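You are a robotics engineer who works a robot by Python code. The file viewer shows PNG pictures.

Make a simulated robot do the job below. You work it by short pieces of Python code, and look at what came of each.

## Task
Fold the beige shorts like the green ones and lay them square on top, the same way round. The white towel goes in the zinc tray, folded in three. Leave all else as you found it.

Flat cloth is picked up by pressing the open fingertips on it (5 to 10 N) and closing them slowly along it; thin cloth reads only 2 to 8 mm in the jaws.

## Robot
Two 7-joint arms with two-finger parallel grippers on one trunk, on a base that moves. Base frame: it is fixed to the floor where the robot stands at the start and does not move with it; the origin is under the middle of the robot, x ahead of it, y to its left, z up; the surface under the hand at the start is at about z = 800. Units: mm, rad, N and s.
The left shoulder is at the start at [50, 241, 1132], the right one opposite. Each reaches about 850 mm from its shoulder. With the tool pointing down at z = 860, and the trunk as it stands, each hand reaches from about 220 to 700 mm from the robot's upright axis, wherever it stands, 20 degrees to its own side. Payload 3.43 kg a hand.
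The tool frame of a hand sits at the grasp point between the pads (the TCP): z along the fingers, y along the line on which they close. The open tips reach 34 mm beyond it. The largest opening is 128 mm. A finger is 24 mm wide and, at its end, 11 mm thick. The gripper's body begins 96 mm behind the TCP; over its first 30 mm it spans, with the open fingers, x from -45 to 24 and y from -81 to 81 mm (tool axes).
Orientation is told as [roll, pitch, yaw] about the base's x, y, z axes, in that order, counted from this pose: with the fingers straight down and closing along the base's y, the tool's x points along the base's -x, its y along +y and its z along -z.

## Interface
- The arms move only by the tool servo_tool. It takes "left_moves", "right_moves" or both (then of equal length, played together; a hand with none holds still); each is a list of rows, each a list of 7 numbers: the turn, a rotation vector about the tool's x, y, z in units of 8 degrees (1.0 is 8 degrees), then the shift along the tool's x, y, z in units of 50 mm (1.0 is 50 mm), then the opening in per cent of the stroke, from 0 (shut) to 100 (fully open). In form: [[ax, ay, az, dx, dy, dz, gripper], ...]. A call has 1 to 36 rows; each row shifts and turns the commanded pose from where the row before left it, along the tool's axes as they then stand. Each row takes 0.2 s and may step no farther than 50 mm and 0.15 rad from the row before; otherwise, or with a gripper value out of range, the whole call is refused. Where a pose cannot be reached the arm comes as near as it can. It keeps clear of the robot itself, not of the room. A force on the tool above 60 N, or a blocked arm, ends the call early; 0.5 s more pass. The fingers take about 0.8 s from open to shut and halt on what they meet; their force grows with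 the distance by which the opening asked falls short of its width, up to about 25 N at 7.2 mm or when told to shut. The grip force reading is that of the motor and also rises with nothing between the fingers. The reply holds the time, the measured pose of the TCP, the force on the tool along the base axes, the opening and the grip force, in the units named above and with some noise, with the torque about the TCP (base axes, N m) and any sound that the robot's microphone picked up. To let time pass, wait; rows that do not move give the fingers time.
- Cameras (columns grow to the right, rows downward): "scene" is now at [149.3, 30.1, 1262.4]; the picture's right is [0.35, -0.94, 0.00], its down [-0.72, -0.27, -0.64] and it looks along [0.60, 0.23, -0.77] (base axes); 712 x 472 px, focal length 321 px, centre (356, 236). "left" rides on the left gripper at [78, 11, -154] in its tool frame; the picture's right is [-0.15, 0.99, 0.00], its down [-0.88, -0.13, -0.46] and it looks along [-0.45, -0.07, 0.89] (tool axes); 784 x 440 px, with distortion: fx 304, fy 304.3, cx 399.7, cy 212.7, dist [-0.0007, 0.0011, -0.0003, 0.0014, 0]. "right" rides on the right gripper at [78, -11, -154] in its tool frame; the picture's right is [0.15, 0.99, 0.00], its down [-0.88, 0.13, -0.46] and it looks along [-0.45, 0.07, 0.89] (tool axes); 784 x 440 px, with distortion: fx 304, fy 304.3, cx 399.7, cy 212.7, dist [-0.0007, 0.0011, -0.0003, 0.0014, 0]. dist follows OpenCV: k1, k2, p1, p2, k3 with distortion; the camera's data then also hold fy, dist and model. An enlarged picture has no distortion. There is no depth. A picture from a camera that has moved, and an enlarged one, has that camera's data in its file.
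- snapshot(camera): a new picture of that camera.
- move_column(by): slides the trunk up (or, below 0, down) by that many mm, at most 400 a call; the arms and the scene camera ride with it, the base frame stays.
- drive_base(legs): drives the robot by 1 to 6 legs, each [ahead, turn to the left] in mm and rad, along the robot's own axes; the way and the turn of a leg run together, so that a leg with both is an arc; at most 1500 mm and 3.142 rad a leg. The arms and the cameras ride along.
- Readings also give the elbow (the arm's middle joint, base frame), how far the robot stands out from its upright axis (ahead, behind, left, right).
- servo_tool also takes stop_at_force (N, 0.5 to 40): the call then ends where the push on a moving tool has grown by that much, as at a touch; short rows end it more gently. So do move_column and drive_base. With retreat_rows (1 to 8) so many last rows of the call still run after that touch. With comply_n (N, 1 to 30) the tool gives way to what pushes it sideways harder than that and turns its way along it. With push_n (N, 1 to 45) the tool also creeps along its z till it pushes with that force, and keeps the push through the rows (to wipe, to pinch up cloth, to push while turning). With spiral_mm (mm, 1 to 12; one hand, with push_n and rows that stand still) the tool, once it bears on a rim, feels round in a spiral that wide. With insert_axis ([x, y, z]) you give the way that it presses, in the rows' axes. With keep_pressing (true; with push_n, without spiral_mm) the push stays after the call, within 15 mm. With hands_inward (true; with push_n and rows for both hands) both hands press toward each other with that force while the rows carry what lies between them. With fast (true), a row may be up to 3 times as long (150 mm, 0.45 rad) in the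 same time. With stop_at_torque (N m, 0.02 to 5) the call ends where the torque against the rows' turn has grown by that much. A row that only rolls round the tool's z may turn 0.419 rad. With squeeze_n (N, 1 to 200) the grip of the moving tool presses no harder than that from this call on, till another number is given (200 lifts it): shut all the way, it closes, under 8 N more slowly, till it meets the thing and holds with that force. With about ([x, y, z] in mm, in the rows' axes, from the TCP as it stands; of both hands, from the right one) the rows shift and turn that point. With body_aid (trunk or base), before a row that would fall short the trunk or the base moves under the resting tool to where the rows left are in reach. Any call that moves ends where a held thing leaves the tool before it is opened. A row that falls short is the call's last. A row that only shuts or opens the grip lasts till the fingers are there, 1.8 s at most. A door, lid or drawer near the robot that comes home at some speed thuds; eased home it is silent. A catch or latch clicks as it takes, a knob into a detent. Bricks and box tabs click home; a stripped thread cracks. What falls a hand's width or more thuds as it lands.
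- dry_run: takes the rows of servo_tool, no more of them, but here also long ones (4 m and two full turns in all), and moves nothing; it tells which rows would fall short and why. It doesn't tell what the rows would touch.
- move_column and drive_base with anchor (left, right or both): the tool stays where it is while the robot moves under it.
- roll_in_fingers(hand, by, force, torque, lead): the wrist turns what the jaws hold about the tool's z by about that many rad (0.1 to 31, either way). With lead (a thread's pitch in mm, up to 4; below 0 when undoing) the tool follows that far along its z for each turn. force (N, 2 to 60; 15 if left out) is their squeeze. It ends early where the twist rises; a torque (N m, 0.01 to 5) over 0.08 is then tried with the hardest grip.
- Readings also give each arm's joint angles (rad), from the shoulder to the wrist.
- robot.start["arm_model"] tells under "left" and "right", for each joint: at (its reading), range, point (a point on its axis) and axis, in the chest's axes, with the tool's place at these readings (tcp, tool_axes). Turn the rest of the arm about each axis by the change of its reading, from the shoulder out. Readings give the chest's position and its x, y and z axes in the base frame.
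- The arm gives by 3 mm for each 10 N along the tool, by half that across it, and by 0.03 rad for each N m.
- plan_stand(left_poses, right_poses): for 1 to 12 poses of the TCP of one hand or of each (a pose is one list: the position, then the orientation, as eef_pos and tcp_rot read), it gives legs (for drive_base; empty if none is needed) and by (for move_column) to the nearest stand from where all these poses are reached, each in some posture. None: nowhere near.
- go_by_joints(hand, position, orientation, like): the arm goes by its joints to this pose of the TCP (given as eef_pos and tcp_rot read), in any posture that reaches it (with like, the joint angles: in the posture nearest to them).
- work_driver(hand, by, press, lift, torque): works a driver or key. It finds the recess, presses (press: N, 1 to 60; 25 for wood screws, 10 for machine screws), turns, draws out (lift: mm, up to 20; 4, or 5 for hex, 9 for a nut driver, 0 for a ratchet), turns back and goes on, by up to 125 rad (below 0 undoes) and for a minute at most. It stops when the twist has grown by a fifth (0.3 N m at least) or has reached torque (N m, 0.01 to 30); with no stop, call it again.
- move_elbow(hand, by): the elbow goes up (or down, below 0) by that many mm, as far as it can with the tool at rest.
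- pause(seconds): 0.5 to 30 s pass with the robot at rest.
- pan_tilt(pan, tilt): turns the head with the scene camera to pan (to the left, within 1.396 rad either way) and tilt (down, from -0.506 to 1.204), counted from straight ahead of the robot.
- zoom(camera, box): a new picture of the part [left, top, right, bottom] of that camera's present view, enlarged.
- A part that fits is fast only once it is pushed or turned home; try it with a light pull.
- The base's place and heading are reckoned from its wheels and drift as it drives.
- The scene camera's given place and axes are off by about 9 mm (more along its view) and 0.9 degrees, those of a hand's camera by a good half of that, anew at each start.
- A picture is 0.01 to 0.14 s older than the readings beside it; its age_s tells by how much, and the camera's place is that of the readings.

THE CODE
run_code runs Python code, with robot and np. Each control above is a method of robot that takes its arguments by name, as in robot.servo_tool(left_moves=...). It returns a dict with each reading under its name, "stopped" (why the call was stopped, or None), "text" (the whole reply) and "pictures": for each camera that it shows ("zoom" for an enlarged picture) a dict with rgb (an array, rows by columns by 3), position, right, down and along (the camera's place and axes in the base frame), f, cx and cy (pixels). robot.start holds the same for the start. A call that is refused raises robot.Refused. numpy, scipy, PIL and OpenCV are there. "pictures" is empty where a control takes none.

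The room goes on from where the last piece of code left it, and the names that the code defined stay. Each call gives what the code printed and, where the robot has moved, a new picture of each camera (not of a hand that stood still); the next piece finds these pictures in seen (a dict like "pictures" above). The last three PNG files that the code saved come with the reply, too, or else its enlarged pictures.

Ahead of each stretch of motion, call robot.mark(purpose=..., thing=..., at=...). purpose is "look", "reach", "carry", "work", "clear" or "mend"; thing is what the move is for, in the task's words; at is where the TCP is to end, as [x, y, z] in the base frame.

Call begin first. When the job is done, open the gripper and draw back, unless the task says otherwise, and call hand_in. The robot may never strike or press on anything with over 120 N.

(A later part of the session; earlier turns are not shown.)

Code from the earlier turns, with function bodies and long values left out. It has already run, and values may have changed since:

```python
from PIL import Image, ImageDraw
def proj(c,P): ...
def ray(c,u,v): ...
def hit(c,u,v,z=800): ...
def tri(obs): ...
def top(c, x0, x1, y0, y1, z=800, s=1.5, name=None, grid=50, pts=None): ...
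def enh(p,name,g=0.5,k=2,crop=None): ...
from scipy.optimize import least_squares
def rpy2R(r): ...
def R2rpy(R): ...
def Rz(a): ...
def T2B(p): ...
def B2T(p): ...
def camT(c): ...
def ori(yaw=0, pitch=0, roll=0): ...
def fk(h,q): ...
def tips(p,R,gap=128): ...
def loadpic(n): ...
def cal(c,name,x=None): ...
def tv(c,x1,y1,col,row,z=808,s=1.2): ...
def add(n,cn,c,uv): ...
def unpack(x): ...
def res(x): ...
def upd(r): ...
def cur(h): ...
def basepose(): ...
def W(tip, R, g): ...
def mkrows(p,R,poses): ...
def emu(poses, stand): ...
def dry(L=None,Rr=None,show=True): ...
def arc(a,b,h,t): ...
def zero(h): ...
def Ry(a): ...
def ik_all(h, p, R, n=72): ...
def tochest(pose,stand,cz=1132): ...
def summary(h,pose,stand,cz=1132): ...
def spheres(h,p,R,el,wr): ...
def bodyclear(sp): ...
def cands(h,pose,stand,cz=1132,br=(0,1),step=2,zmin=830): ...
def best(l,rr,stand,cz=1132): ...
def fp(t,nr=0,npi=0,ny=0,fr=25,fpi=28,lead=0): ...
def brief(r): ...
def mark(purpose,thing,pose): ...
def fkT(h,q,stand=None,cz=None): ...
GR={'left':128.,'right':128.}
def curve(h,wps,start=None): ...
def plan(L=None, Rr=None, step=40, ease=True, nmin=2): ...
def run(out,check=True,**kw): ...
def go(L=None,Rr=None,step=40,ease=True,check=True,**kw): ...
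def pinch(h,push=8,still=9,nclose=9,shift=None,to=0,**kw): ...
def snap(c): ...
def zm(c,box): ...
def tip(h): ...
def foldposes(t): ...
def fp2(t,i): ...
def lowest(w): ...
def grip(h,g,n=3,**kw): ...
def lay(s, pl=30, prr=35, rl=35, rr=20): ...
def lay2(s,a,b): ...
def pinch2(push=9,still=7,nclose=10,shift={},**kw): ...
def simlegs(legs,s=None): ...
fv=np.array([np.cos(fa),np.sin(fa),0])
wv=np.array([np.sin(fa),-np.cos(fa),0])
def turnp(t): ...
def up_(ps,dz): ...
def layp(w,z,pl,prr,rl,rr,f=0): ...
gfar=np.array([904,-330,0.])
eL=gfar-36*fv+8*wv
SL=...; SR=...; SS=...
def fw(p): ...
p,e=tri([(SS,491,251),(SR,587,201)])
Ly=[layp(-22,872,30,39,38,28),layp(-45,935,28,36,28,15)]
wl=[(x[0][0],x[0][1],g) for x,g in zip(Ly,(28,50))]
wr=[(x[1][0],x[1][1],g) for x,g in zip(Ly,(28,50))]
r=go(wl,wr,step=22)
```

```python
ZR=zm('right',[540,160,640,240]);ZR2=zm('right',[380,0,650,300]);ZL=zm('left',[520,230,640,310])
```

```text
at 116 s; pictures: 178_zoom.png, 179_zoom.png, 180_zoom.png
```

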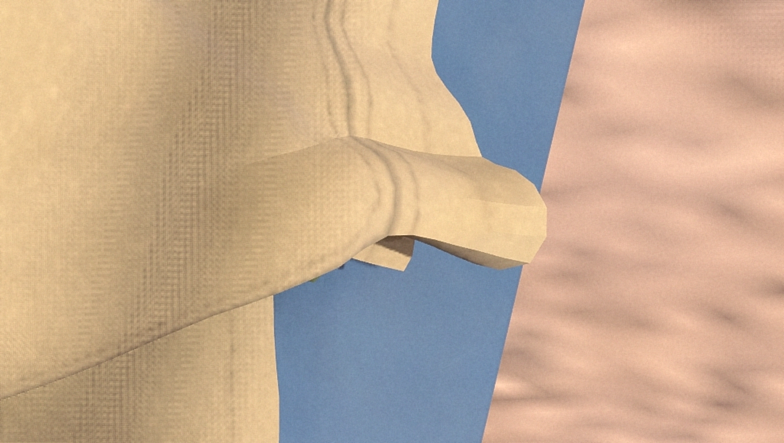

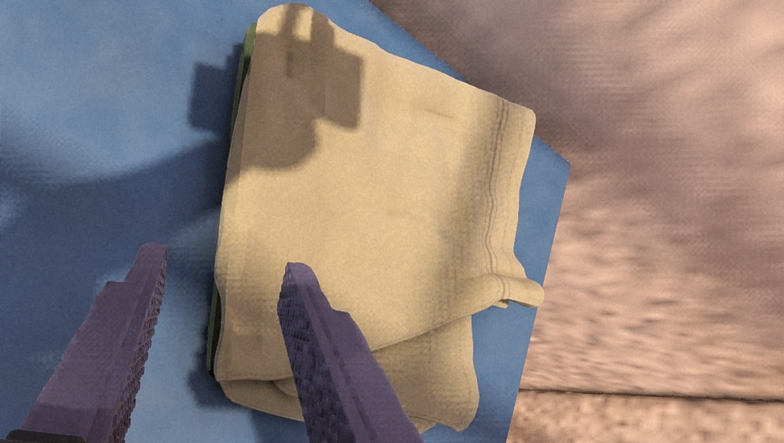

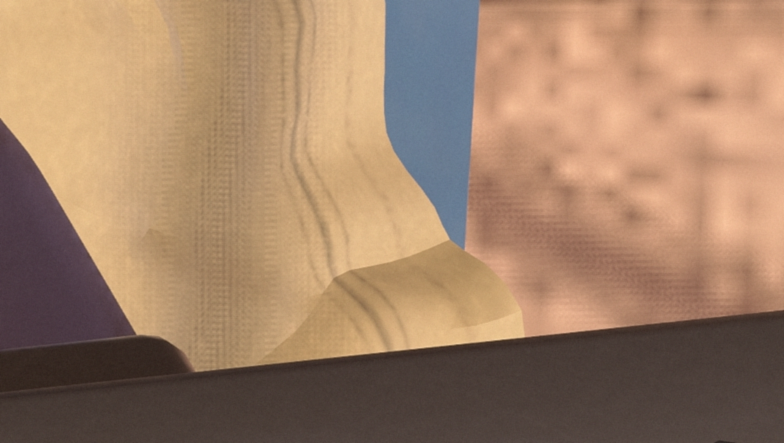

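```python
def RW(x,y,z,yaw,pitch=0,roll=0,g=50,stand=None):
    u,v,a=stand or basepose();q=Rz(np.radians(a))@[x,y,0];return W([u+q[0],v+q[1],z],ori(a+yaw,pitch,roll),g)
wl=[RW(600,260,1000,-110,-12,10),RW(450,300,1020,-50)];wr=[RW(520,-120,990,-140,-20,5),RW(430,-300,1020,-120)]
mark('clear','beige shorts',wl[-1])
r=go(wl,wr)
ZS=zm('scene',[340,190,520,330])
top(camT(ZS),600,1060,-740,-280,z=842,name='a.png',s=2,pts=[[904,-330],[978,-579],[798,-630],[646,-400],[687,-592],[665,-584]])
Image.fromarray(ZS['rgb']).resize((1246,826),Image.LANCZOS).save('b.png')
```

```text
t=120.6 stopped=None base=[93.7, -395.2, -10.3] chestz=1217.5
 left: tip=[589.6, -180.1, 1018.8] z_axis=[0.0, -0.0, -1.0] F=[-0.8, -0.7, 1.4] gap=50.3 gf=0.1 q=[2.171, 0.969, -2.124, 1.806, 1.88, -1.457, -0.141] elbow=[390.0, 44.0, 1316.0]
 right: tip=[463.6, -767.0, 1020.8] z_axis=[0.0, -0.0, -1.0] F=[-0.6, -1.7, 0.1] gap=50.0 gf=0.1 q=[1.574, 1.056, -1.337, 1.887, -1.497, 1.794, -0.211] elbow=[219.0, -930.0, 1223.0]
left joints allow a turn about the tool's z of: [2.793, -3.142]
right joints allow a turn about the tool's z of: [3.142, -2.793]
stops so far: 1
at 121 s; pictures: scene, right, left, a.png, b.png
```

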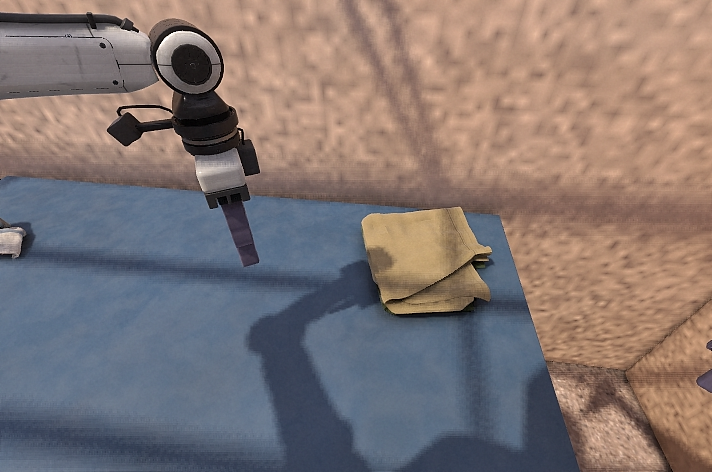

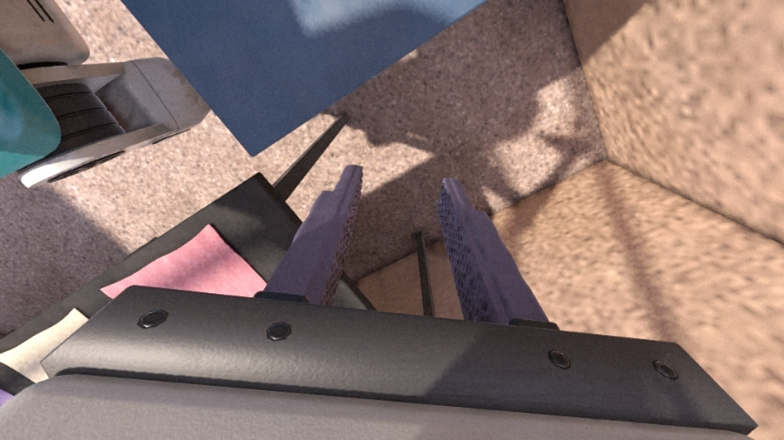

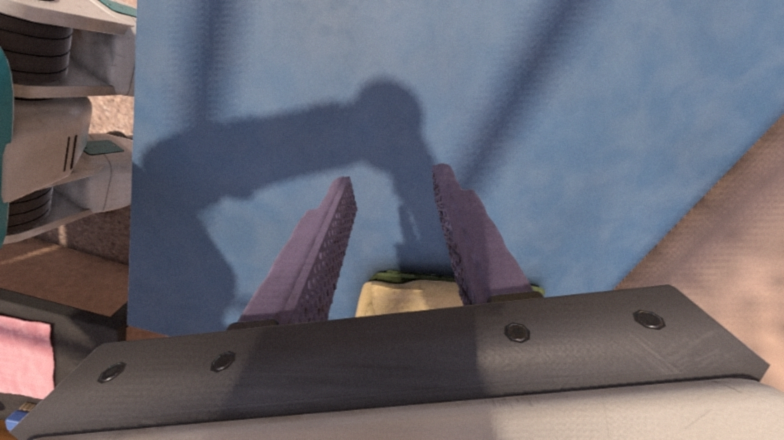

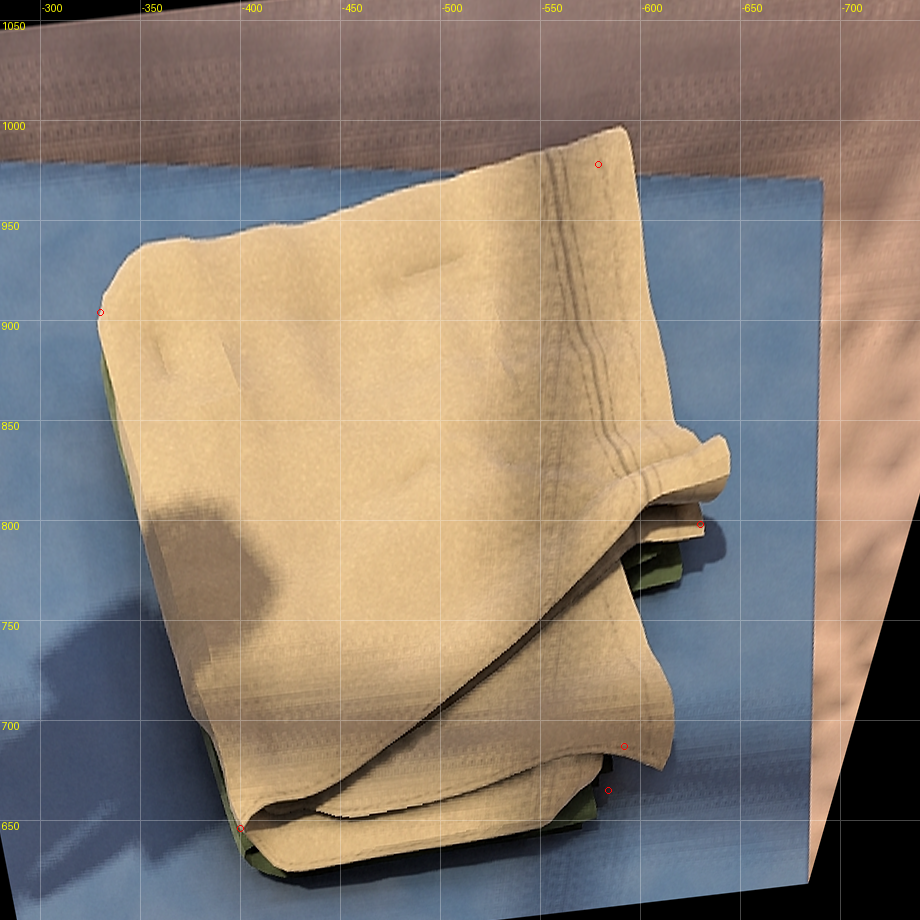

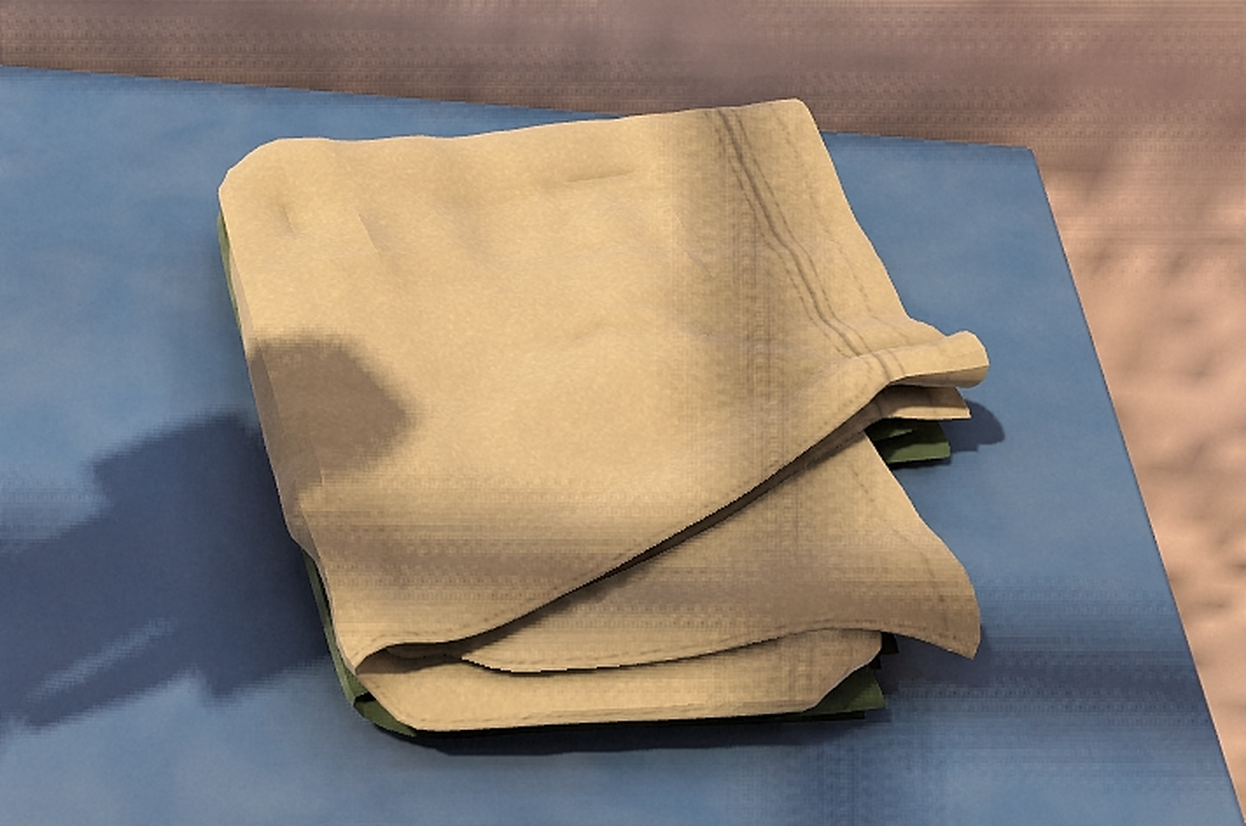

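```python
SL=snap('left');SR=snap('right')
for n,a,b in[('black corner',(261,172),(118,319)),('pink corner',(211,224),(51,323)),('blue corner',(253,155),(128,327))]:
    p,e=tri([(SR,*a),(SL,*b)]);print(n,B2T(p).round(),np.round(e,1))
for zz in(700,750,800):print(zz,[B2T(hit(SR,*uv,zz)).round().tolist() for uv in[(261,172),(0,337),(340,280)]])
print('leg feet',B2T(hit(SR,345,117,0)).round(),B2T(hit(SR,420,233,0)).round(),'room corner',B2T(hit(SR,608,158,0)).round())
z=zm('right',[0,150,330,420]);z=zm('left',[0,240,200,440])
```

```text
black corner [ 241. -722.  778.] [8.9 8.9]
pink corner [ 141. -742.  805.] [2.6 2.6]
blue corner [ 273. -698.  807.] [2.9 2.9]
700 [[205.0, -727.0, 700.0], [-604.0, -705.0, 700.0], [177.0, -992.0, 700.0]]
750 [[234.0, -724.0, 750.0], [-494.0, -704.0, 750.0], [210.0, -963.0, 750.0]]
800 [[264.0, -722.0, 800.0], [-384.0, -704.0, 800.0], [242.0, -934.0, 800.0]]
leg feet [ 220. -770.    0.] [  204. -1371.     0.] room corner [ 1034. -1468.     0.]
at 121 s; pictures: 187_zoom.png, 188_zoom.png
```

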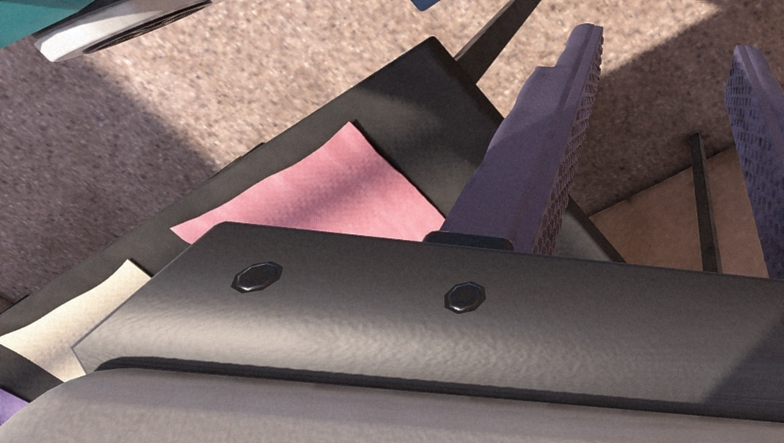

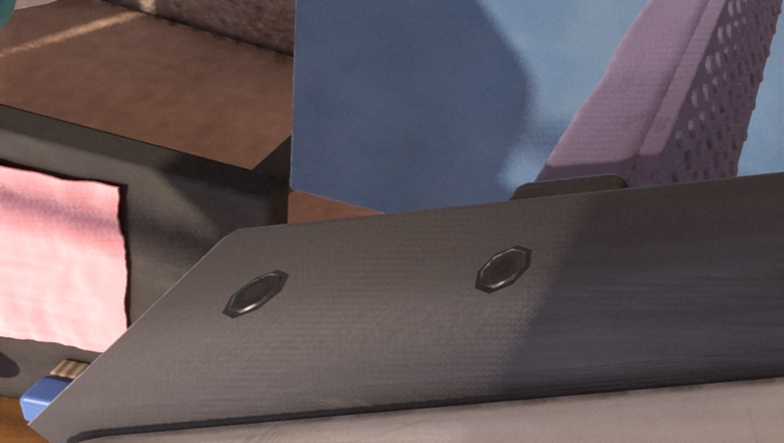

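```python
def f_(x):
    e=simlegs_f([[-190,np.radians(-8)],[x[0],np.radians(106)],[x[1],0],[110,np.radians(-87)]]);return [e[0]-92,e[1]-400]
def simlegs_f(legs,s=None):
    u,v,a=s or basepose();a=np.radians(a)
    for d,t in legs:
        c=d*np.sinc(t/2/np.pi);u+=c*np.cos(a+t/2);v+=c*np.sin(a+t/2);a+=t
    return u,v,a
x=least_squares(f_,[200,500]).x
legs=[[-190.,float(np.radians(-8))],[float(x[0]),float(np.radians(106))],[float(x[1]),0.],[110.,float(np.radians(-87))]]
print(legs,simlegs(legs))
```

```text
[[-190.0, -0.13962634015954636], [121.9817344411585, 1.8500490071139892], [619.2843653147249, 0.0], [110.0, -1.5184364492350666]] [(-90, -348, np.float64(-18.3)), (-4, -288, np.float64(87.7)), (21, 330, np.float64(87.7)), (92, 400, np.float64(0.7))]
at 121 s; pictures: none, as the robot has not moved
```

```python
legs=[[-205.,float(np.radians(-8))],[195.,float(np.radians(106))],[585.,0.],[65.,float(np.radians(-87))]]
print(simlegs(legs))
mark('reach','white towel',W([705,520,900],ori(),50))
r=brief(robot.drive_base(legs=legs))
r=brief(robot.pan_tilt(pan=0.15,tilt=0.72))
```

```text
[(-105, -345, np.float64(-18.3)), (33, -249, np.float64(87.7)), (56, 336, np.float64(87.7)), (99, 377, np.float64(0.7))]
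t=133.2 stopped=None base=[57.8, 349.5, 2.8] chestz=1217.5
 left: tip=[495.0, 673.2, 1019.1] z_axis=[0.0, 0.0, -1.0] F=[-0.1, -1.3, 1.6] gap=50.3 gf=0.0 q=[2.168, 0.967, -2.121, 1.801, 1.878, -1.461, -0.147] elbow=[250.0, 847.0, 1316.0]
 right: tip=[503.0, 72.8, 1019.9] z_axis=[0.0, -0.0, -1.0] F=[-1.2, -1.8, -1.2] gap=50.0 gf=0.1 q=[1.571, 1.054, -1.335, 1.887, -1.499, 1.792, -0.211] elbow=[302.0, -140.0, 1222.0]
stops so far: 1
cut short: leg 2
t=134.3 stopped=None base=[57.8, 349.5, 2.8] chestz=1217.5
 left: tip=[494.8, 673.5, 1019.0] z_axis=[0.0, 0.0, -1.0] F=[0.4, -1.2, 1.1] gap=50.3 gf=0.2 q=[2.168, 0.967, -2.121, 1.801, 1.878, -1.461, -0.147] elbow=[250.0, 847.0, 1316.0]
 right: tip=[502.8, 72.9, 1020.2] z_axis=[0.0, -0.0, -1.0] F=[-1.1, -2.0, -1.1] gap=50.0 gf=0.0 q=[1.571, 1.054, -1.335, 1.887, -1.499, 1.794, -0.211] elbow=[302.0, -140.0, 1222.0]
stops so far: 1
at 134 s; pictures: scene, right, left
```

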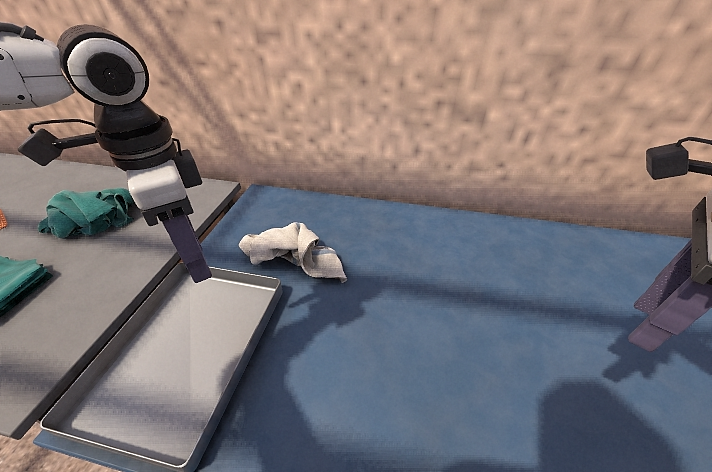

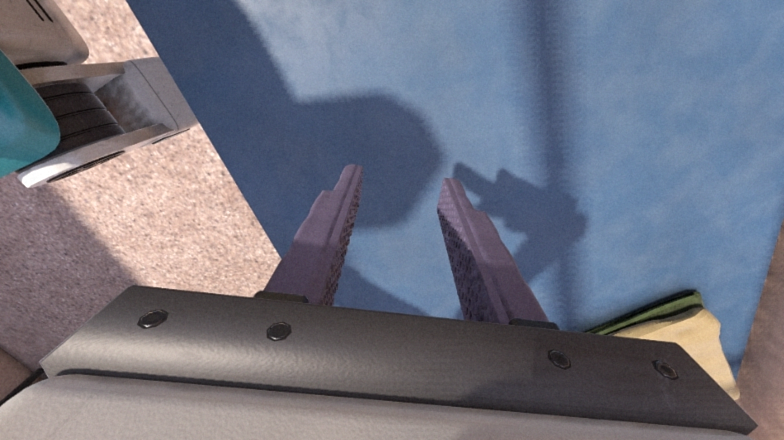

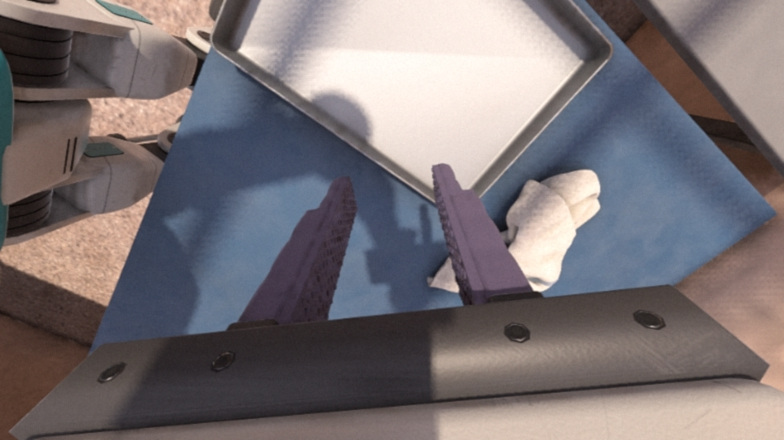

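```python
SS=snap('scene');SL=snap('left');SR=snap('right')
print('near edge',[B2T(hit(SL,*uv,803)).round().tolist() for uv in[(209,55),(91,350)]],[B2T(hit(SR,*uv,803)).round().tolist() for uv in[(128,3),(280,255)]],B2T(hit(SS,34,441,803)).round())
print('far edge',[B2T(hit(SS,*uv,803)).round().tolist() for uv in[(251,184),(690,238)]])
for n,a,b in[('tray far right',(280,280),(455,207)),('tray far left',(188,264),(611,50)),('tray near right',(190,469),(212,43)),('towel corner',(343,281),(429,284))]:
    p,e=tri([(SS,*a),(SL,*b)]);print(n,B2T(p).round(),np.round(e,1))
top(camT(SS),240,1060,0,950,z=803,name='a.png',s=1.2)
ZS=zm('scene',[228,205,360,293]);Image.fromarray(ZS['rgb']).resize((1246,826),Image.LANCZOS).save('b.png')
ZL=zm('left',[420,160,620,310]);Image.fromarray(ZL['rgb']).resize((1176,664),Image.LANCZOS).save('c.png')
```

```text
near edge [[271.0, 611.0, 803.0], [252.0, -15.0, 803.0]] [[264.0, 290.0, 803.0], [256.0, -59.0, 803.0]] [278. 899. 803.]
far edge [[1031.0, 887.0, 803.0], [1002.0, -366.0, 803.0]]
tray far right [624. 629. 837.] [7.4 7.4]
tray far left [652. 875. 813.] [6. 6.]
tray near right [285. 631. 830.] [3.7 3.7]
towel corner [677. 497. 816.] [2.8 2.8]
at 134 s; pictures: a.png, b.png, c.png
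```

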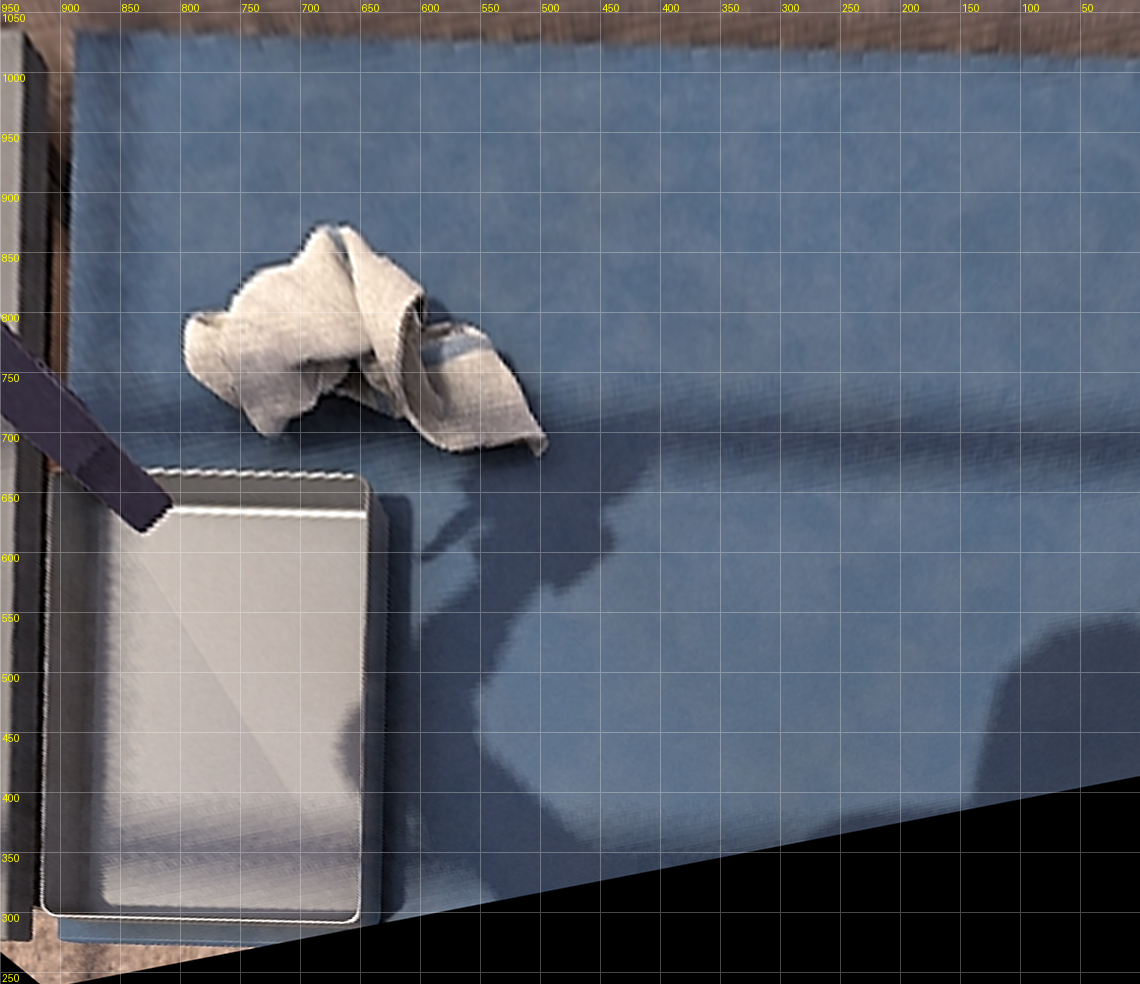

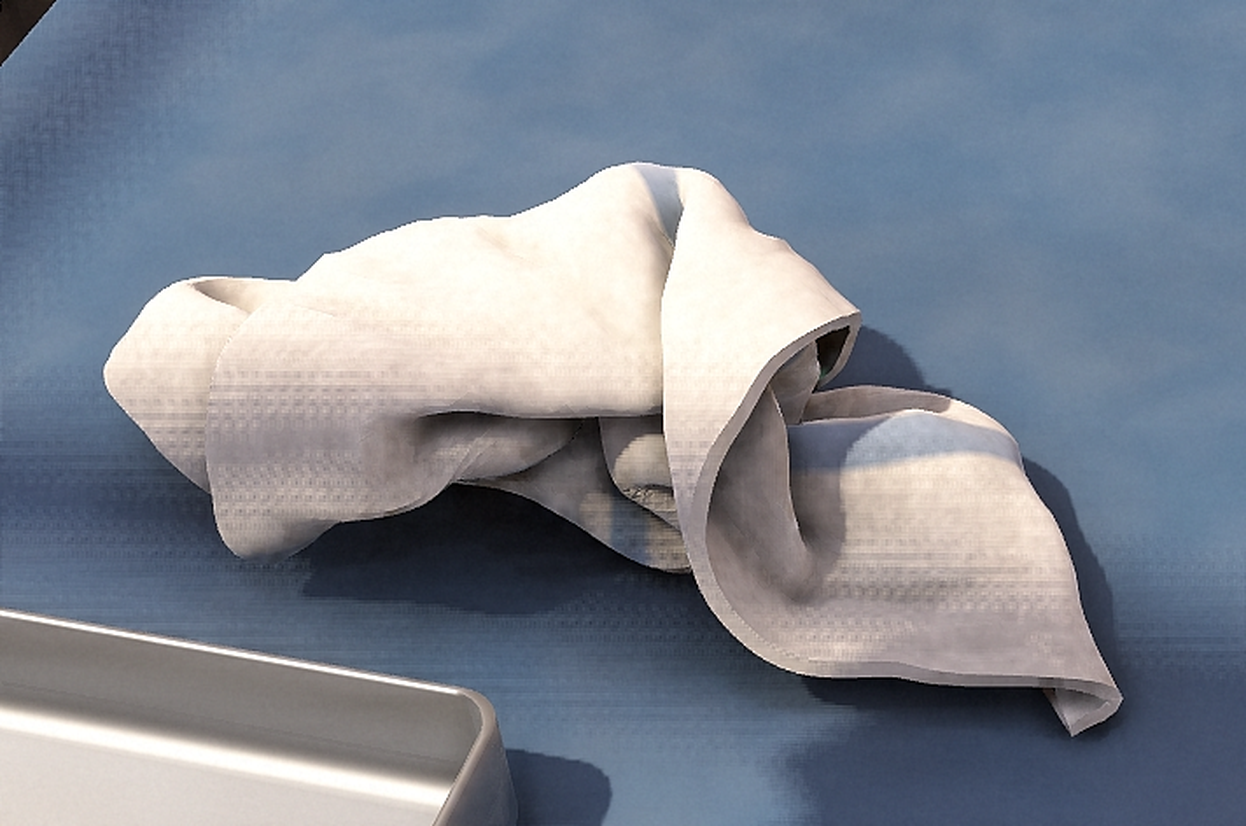

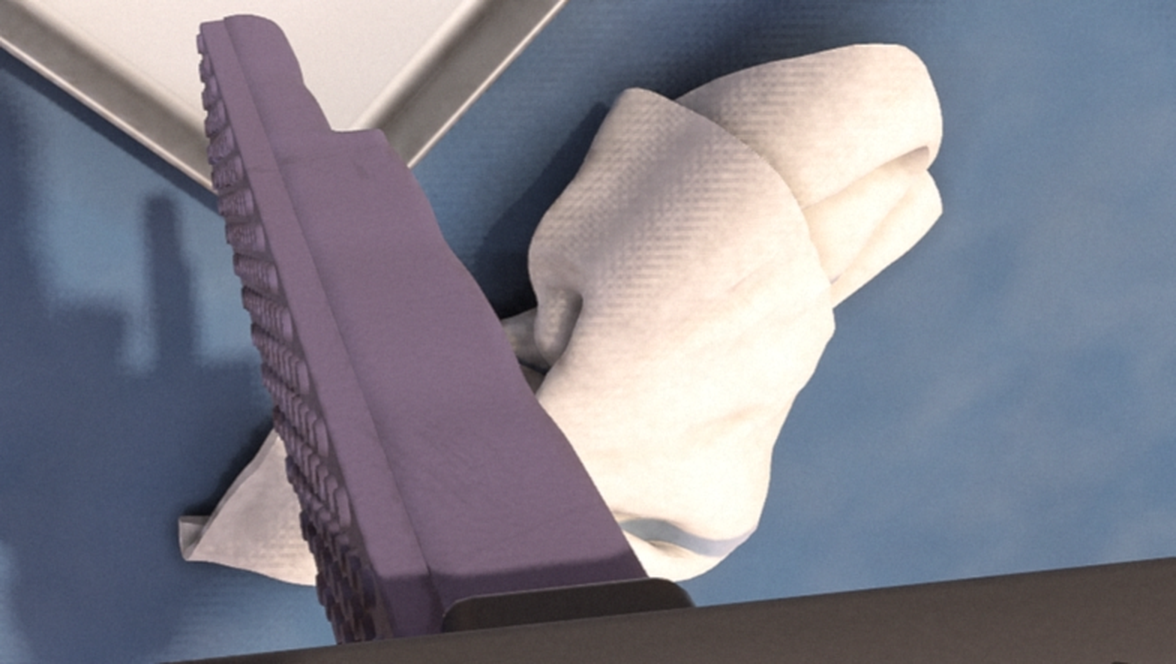

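```python
TH=np.radians(-10.2-1.4);RTB=Rz(TH)
print(basepose(),tip('left'),tip('right'))
A_=B2T(tri([(SS,343,281),(SL,429,284)])[0]);print(A_)
wr=[W([600,330,985],ori(-102,-25,0),50),W([A_[0]+10,A_[1]-25,890],ori(-90,-38,0),50)]
mark('reach','white towel',wr[-1])
r=go(None,wr)
ZR=zm('right',[330,0,630,200])
```

```text
(np.float64(49.273837365993685), np.float64(350.7723178234417), np.float64(4.151548663299298)) [ 478.207  685.392 1019.   ] [ 500.881   85.194 1020.2  ]
[664.541 513.394 816.456]
t=137.9 stopped=None base=[49.3, 350.8, 4.2] chestz=1217.1
 left: tip=[478.2, 685.3, 1019.1] z_axis=[0.0, 0.0, -1.0] F=[1.2, -0.3, 1.3] gap=50.3 gf=0.1 q=[2.169, 0.967, -2.121, 1.801, 1.88, -1.463, -0.147] elbow=[229.0, 853.0, 1316.0]
 right: tip=[674.1, 488.6, 889.6] z_axis=[0.0, 0.62, -0.79] F=[-0.1, -1.3, 0.6] gap=50.0 gf=0.1 q=[1.295, -0.089, -1.208, 0.419, -1.422, 1.161, -1.18] elbow=[411.0, 181.0, 1141.0]
right joints allow a turn about the tool's z of: [4.189, -1.745]
stops so far: 1
at 138 s; pictures: scene, right, 199_zoom.png
```

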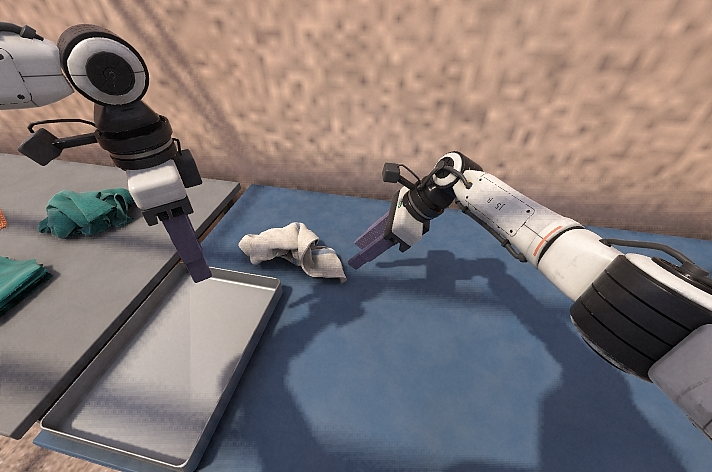

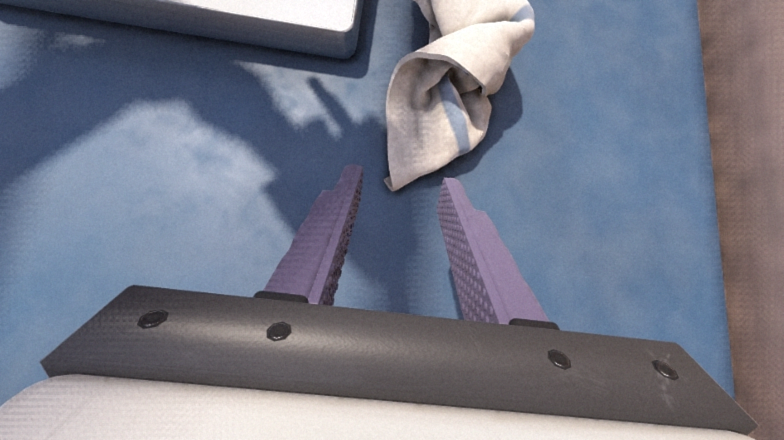

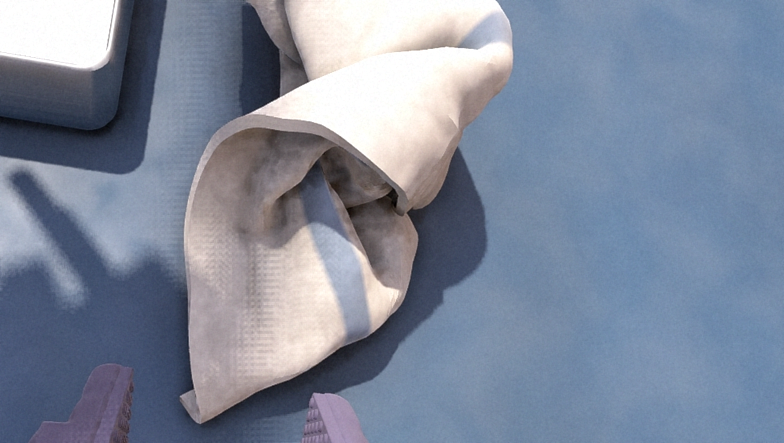

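```python
ZS=zm('scene',[280,215,360,293]);ZR=zm('right',[360,30,520,200])
Image.fromarray(ZS['rgb']).resize((1424,944),Image.LANCZOS).save('a.png');Image.fromarray(ZR['rgb']).resize((1568,886),Image.LANCZOS).save('b.png')
top(camT(ZR),620,860,470,700,z=812,name='c.png',s=3.5)
```

```text
at 138 s; pictures: a.png, b.png, c.png
```

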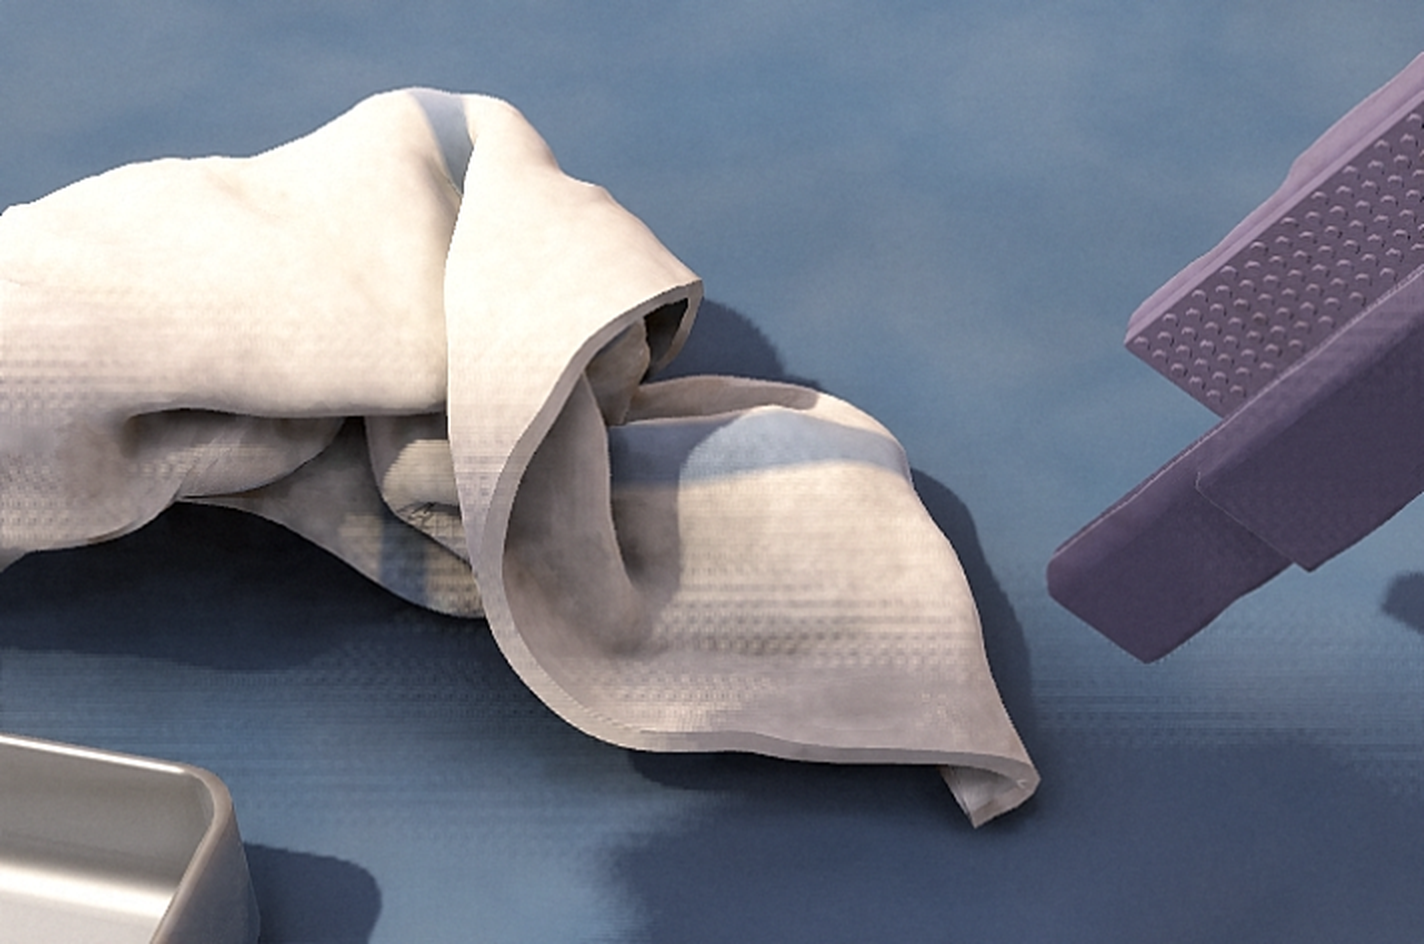

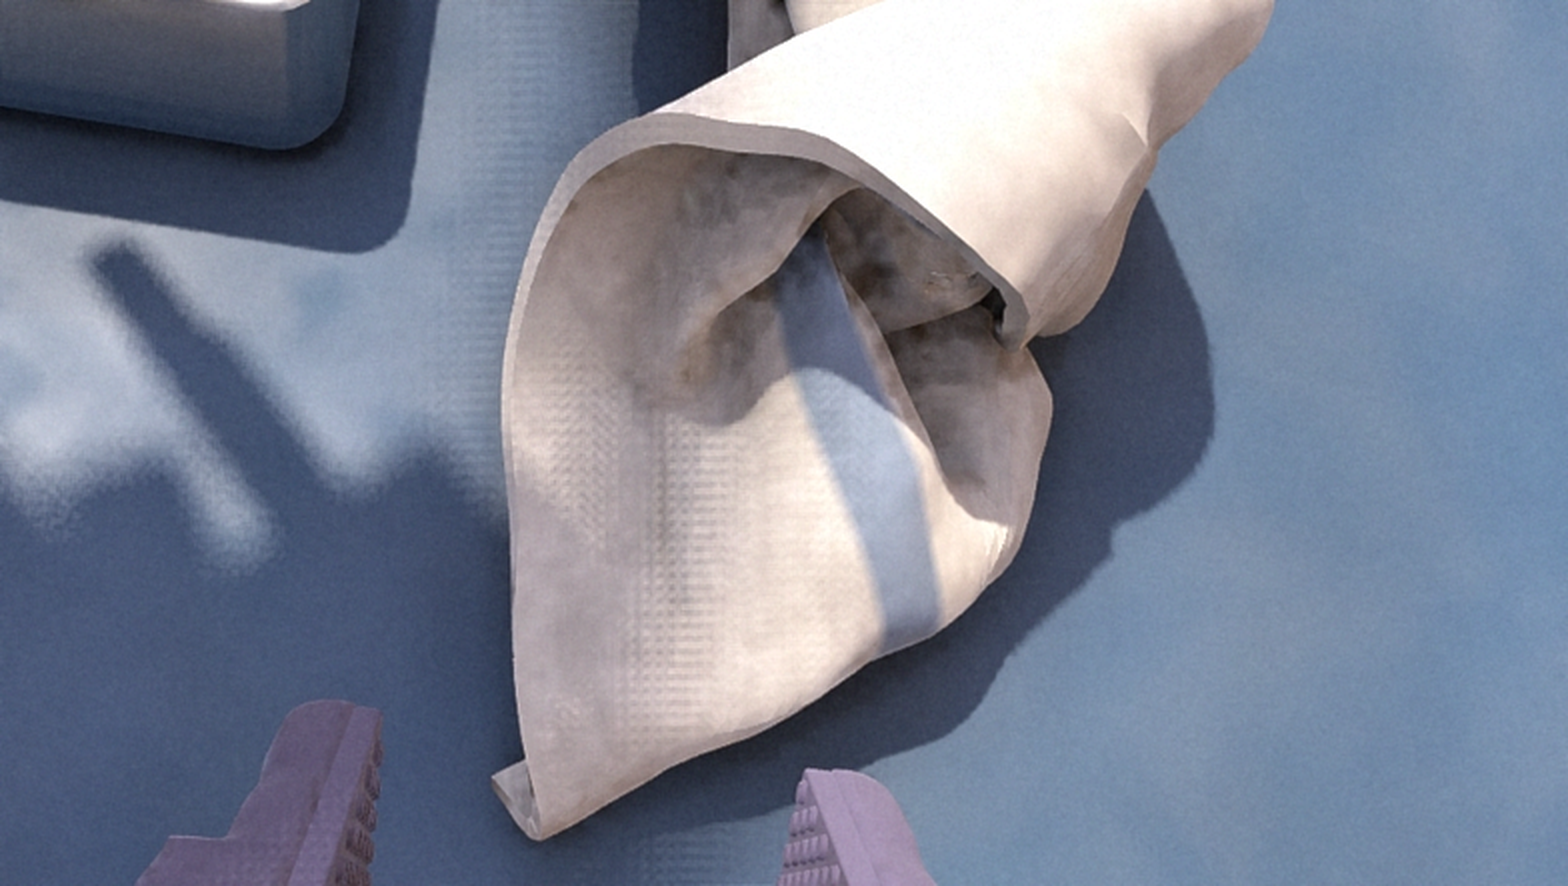

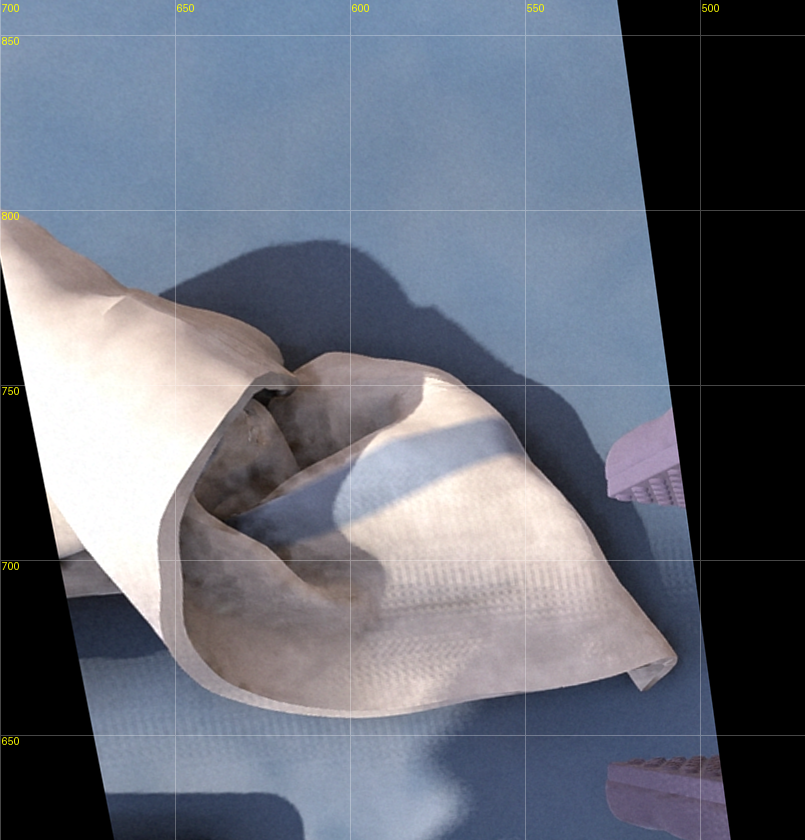

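```python
for n,a,b in[('bend',(1038,780),(540,838)),('tip',(975,826),(492,778)),('loop end',(702,283),(1020,295)),('stripe edge',(908,472),(880,657)),('loop top',(590,345),(815,145)),('loop front',(515,470),(660,128))]:
    p,e=tri([(ZS,a[0]/2,a[1]/2),(ZR,b[0]/2,b[1]/2)]);print(n,B2T(p).round(),np.round(e,1))
A=basepose()
for stn,cz in((A,1217),((A[0],A[1],22),1217),(A,1100)):
  for o in(ori(-90,-20,0),ori(-105,-25,0),ori(-120,-25,0)):
    print(round(stn[2]),cz,summary('right',W([675,535,808],o,50),stn,cz))
```

```text
bend [673. 507. 810.] [0. 0.]
tip [663. 518. 806.] [0.6 0.6]
loop end [734. 588. 867.] [0.1 0.1]
stripe edge [726. 544. 830.] [2.4 2.4]
loop top [697. 597. 881.] [0.4 0.4]
loop front [675. 605. 868.] [0.2 0.2]
4 1217 
4 1217 
4 1217 
22 1217 b0:0-140,320-355 b1:5-140,320-320
22 1217 b0:0-140,330-355 b1:5-140
22 1217 b0:0-30,340-355 b1:15-140
4 1100 
4 1100 
4 1100 b0:30-145 b1:30-145
at 138 s; pictures: none, as the robot has not moved
```

```python
oA=ori(-92,-15,0)
mark('reach','white towel',W([675,540,808],oA,40))
r=brief(robot.drive_base(legs=[[8,float(np.radians(19))]],anchor='both'))
SR=snap('right');ZR=zm('right',[360,30,520,200])
top(camT(ZR),620,860,470,700,z=812,name='c.png',s=3.5,pts=[[675,537],[655,537],[695,537]])
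```

```text
t=141.5 stopped=None base=[59.0, 354.8, 23.5] chestz=1217.1
 left: tip=[474.3, 689.5, 1019.4] z_axis=[-0.0, 0.0, -1.0] F=[-0.2, -1.3, 1.1] gap=50.3 gf=0.1 q=[1.997, 0.456, -1.983, 1.456, 1.977, -1.417, -0.307] elbow=[202.0, 810.0, 1328.0]
 right: tip=[672.5, 494.5, 890.1] z_axis=[-0.0, 0.62, -0.79] F=[-1.6, -1.7, 0.0] gap=50.0 gf=0.2 q=[1.14, 0.637, -1.208, 1.251, -1.494, 1.025, -0.747] elbow=[487.0, 92.0, 1115.0]
stops so far: 1
at 141 s; pictures: scene, right, left, c.png
```

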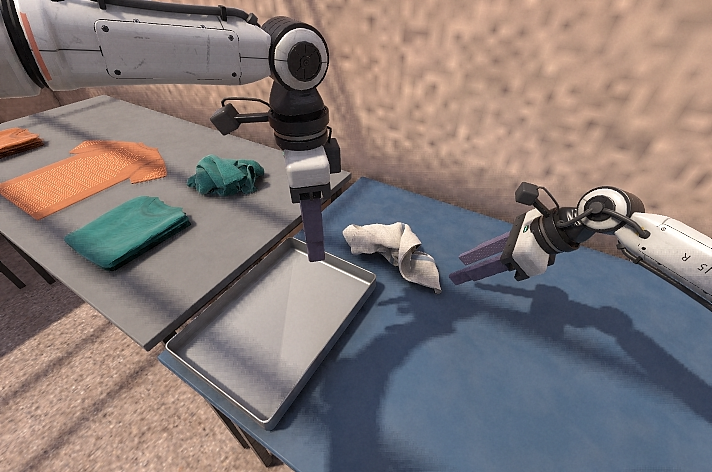

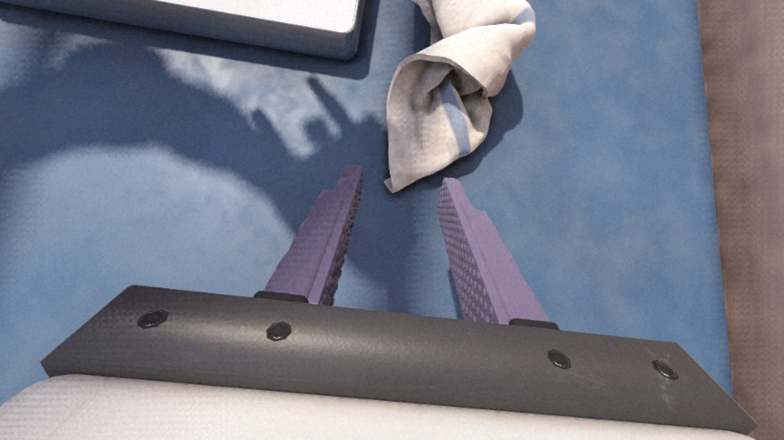

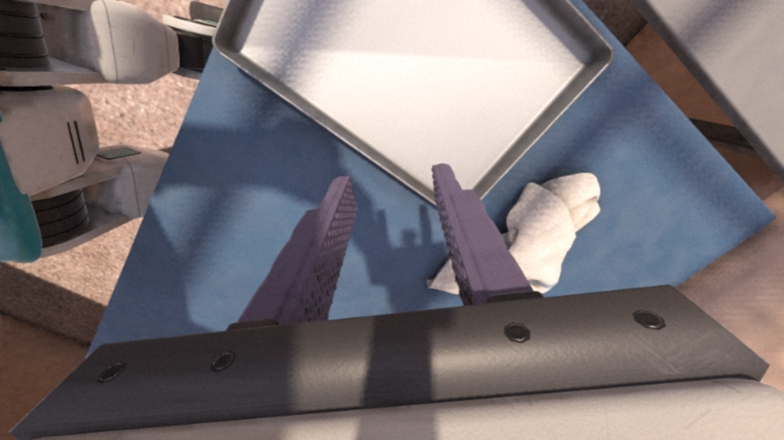

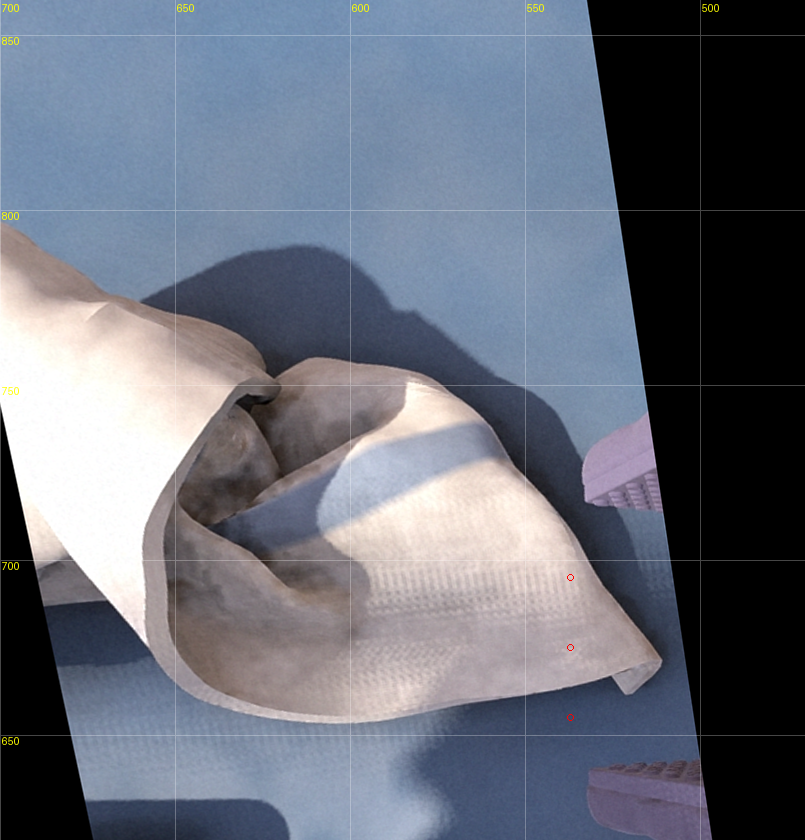

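```python
oA=ori(-83,-15,0)
mark('reach','white towel',W([673,546,806],oA,0))
r=go(None,[W([673,538,850],oA,40),W([673,546,822],oA,38)],step=25)
if r: r=pinch('right',push=6,still=6,nclose=6,shift=[0,0,-13],squeeze_n=14)
ZS=zm('scene',[380,215,500,305]);ZR=zm('right',[320,90,500,230])
```

```text
t=143.6 stopped=None base=[59.0, 354.8, 23.5] chestz=1217.1
 left: tip=[474.3, 689.4, 1019.3] z_axis=[-0.0, 0.0, -1.0] F=[-0.1, -1.3, 1.1] gap=50.3 gf=0.1 q=[1.997, 0.456, -1.983, 1.456, 1.977, -1.417, -0.307] elbow=[202.0, 810.0, 1328.0]
 right: tip=[672.5, 545.5, 822.3] z_axis=[-0.03, 0.26, -0.97] F=[-0.2, -1.8, 0.0] gap=37.0 gf=0.1 q=[1.292, 0.108, -1.401, 0.59, -1.641, 1.237, -0.857] elbow=[480.0, 259.0, 1135.0]
right joints allow a turn about the tool's z of: [3.84, -2.094]
stops so far: 1
t=149.5 stopped=None base=[59.0, 354.8, 23.5] chestz=1217.1
 left: tip=[473.8, 689.5, 1019.6] z_axis=[-0.0, 0.0, -1.0] F=[0.5, -0.8, 0.5] gap=50.3 gf=0.1 q=[1.997, 0.456, -1.984, 1.456, 1.977, -1.417, -0.307] elbow=[202.0, 810.0, 1328.0]
 right: tip=[673.9, 546.9, 809.0] z_axis=[-0.03, 0.27, -0.96] F=[1.1, -1.2, 5.6] gap=5.7 gf=14.9 q=[1.271, 0.087, -1.401, 0.543, -1.639, 1.206, -0.888] elbow=[476.0, 264.0, 1129.0]
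right joints allow a turn about the tool's z of: [3.84, -2.094]
stops so far: 1
at 150 s; pictures: scene, right, 210_zoom.png, 211_zoom.png
```

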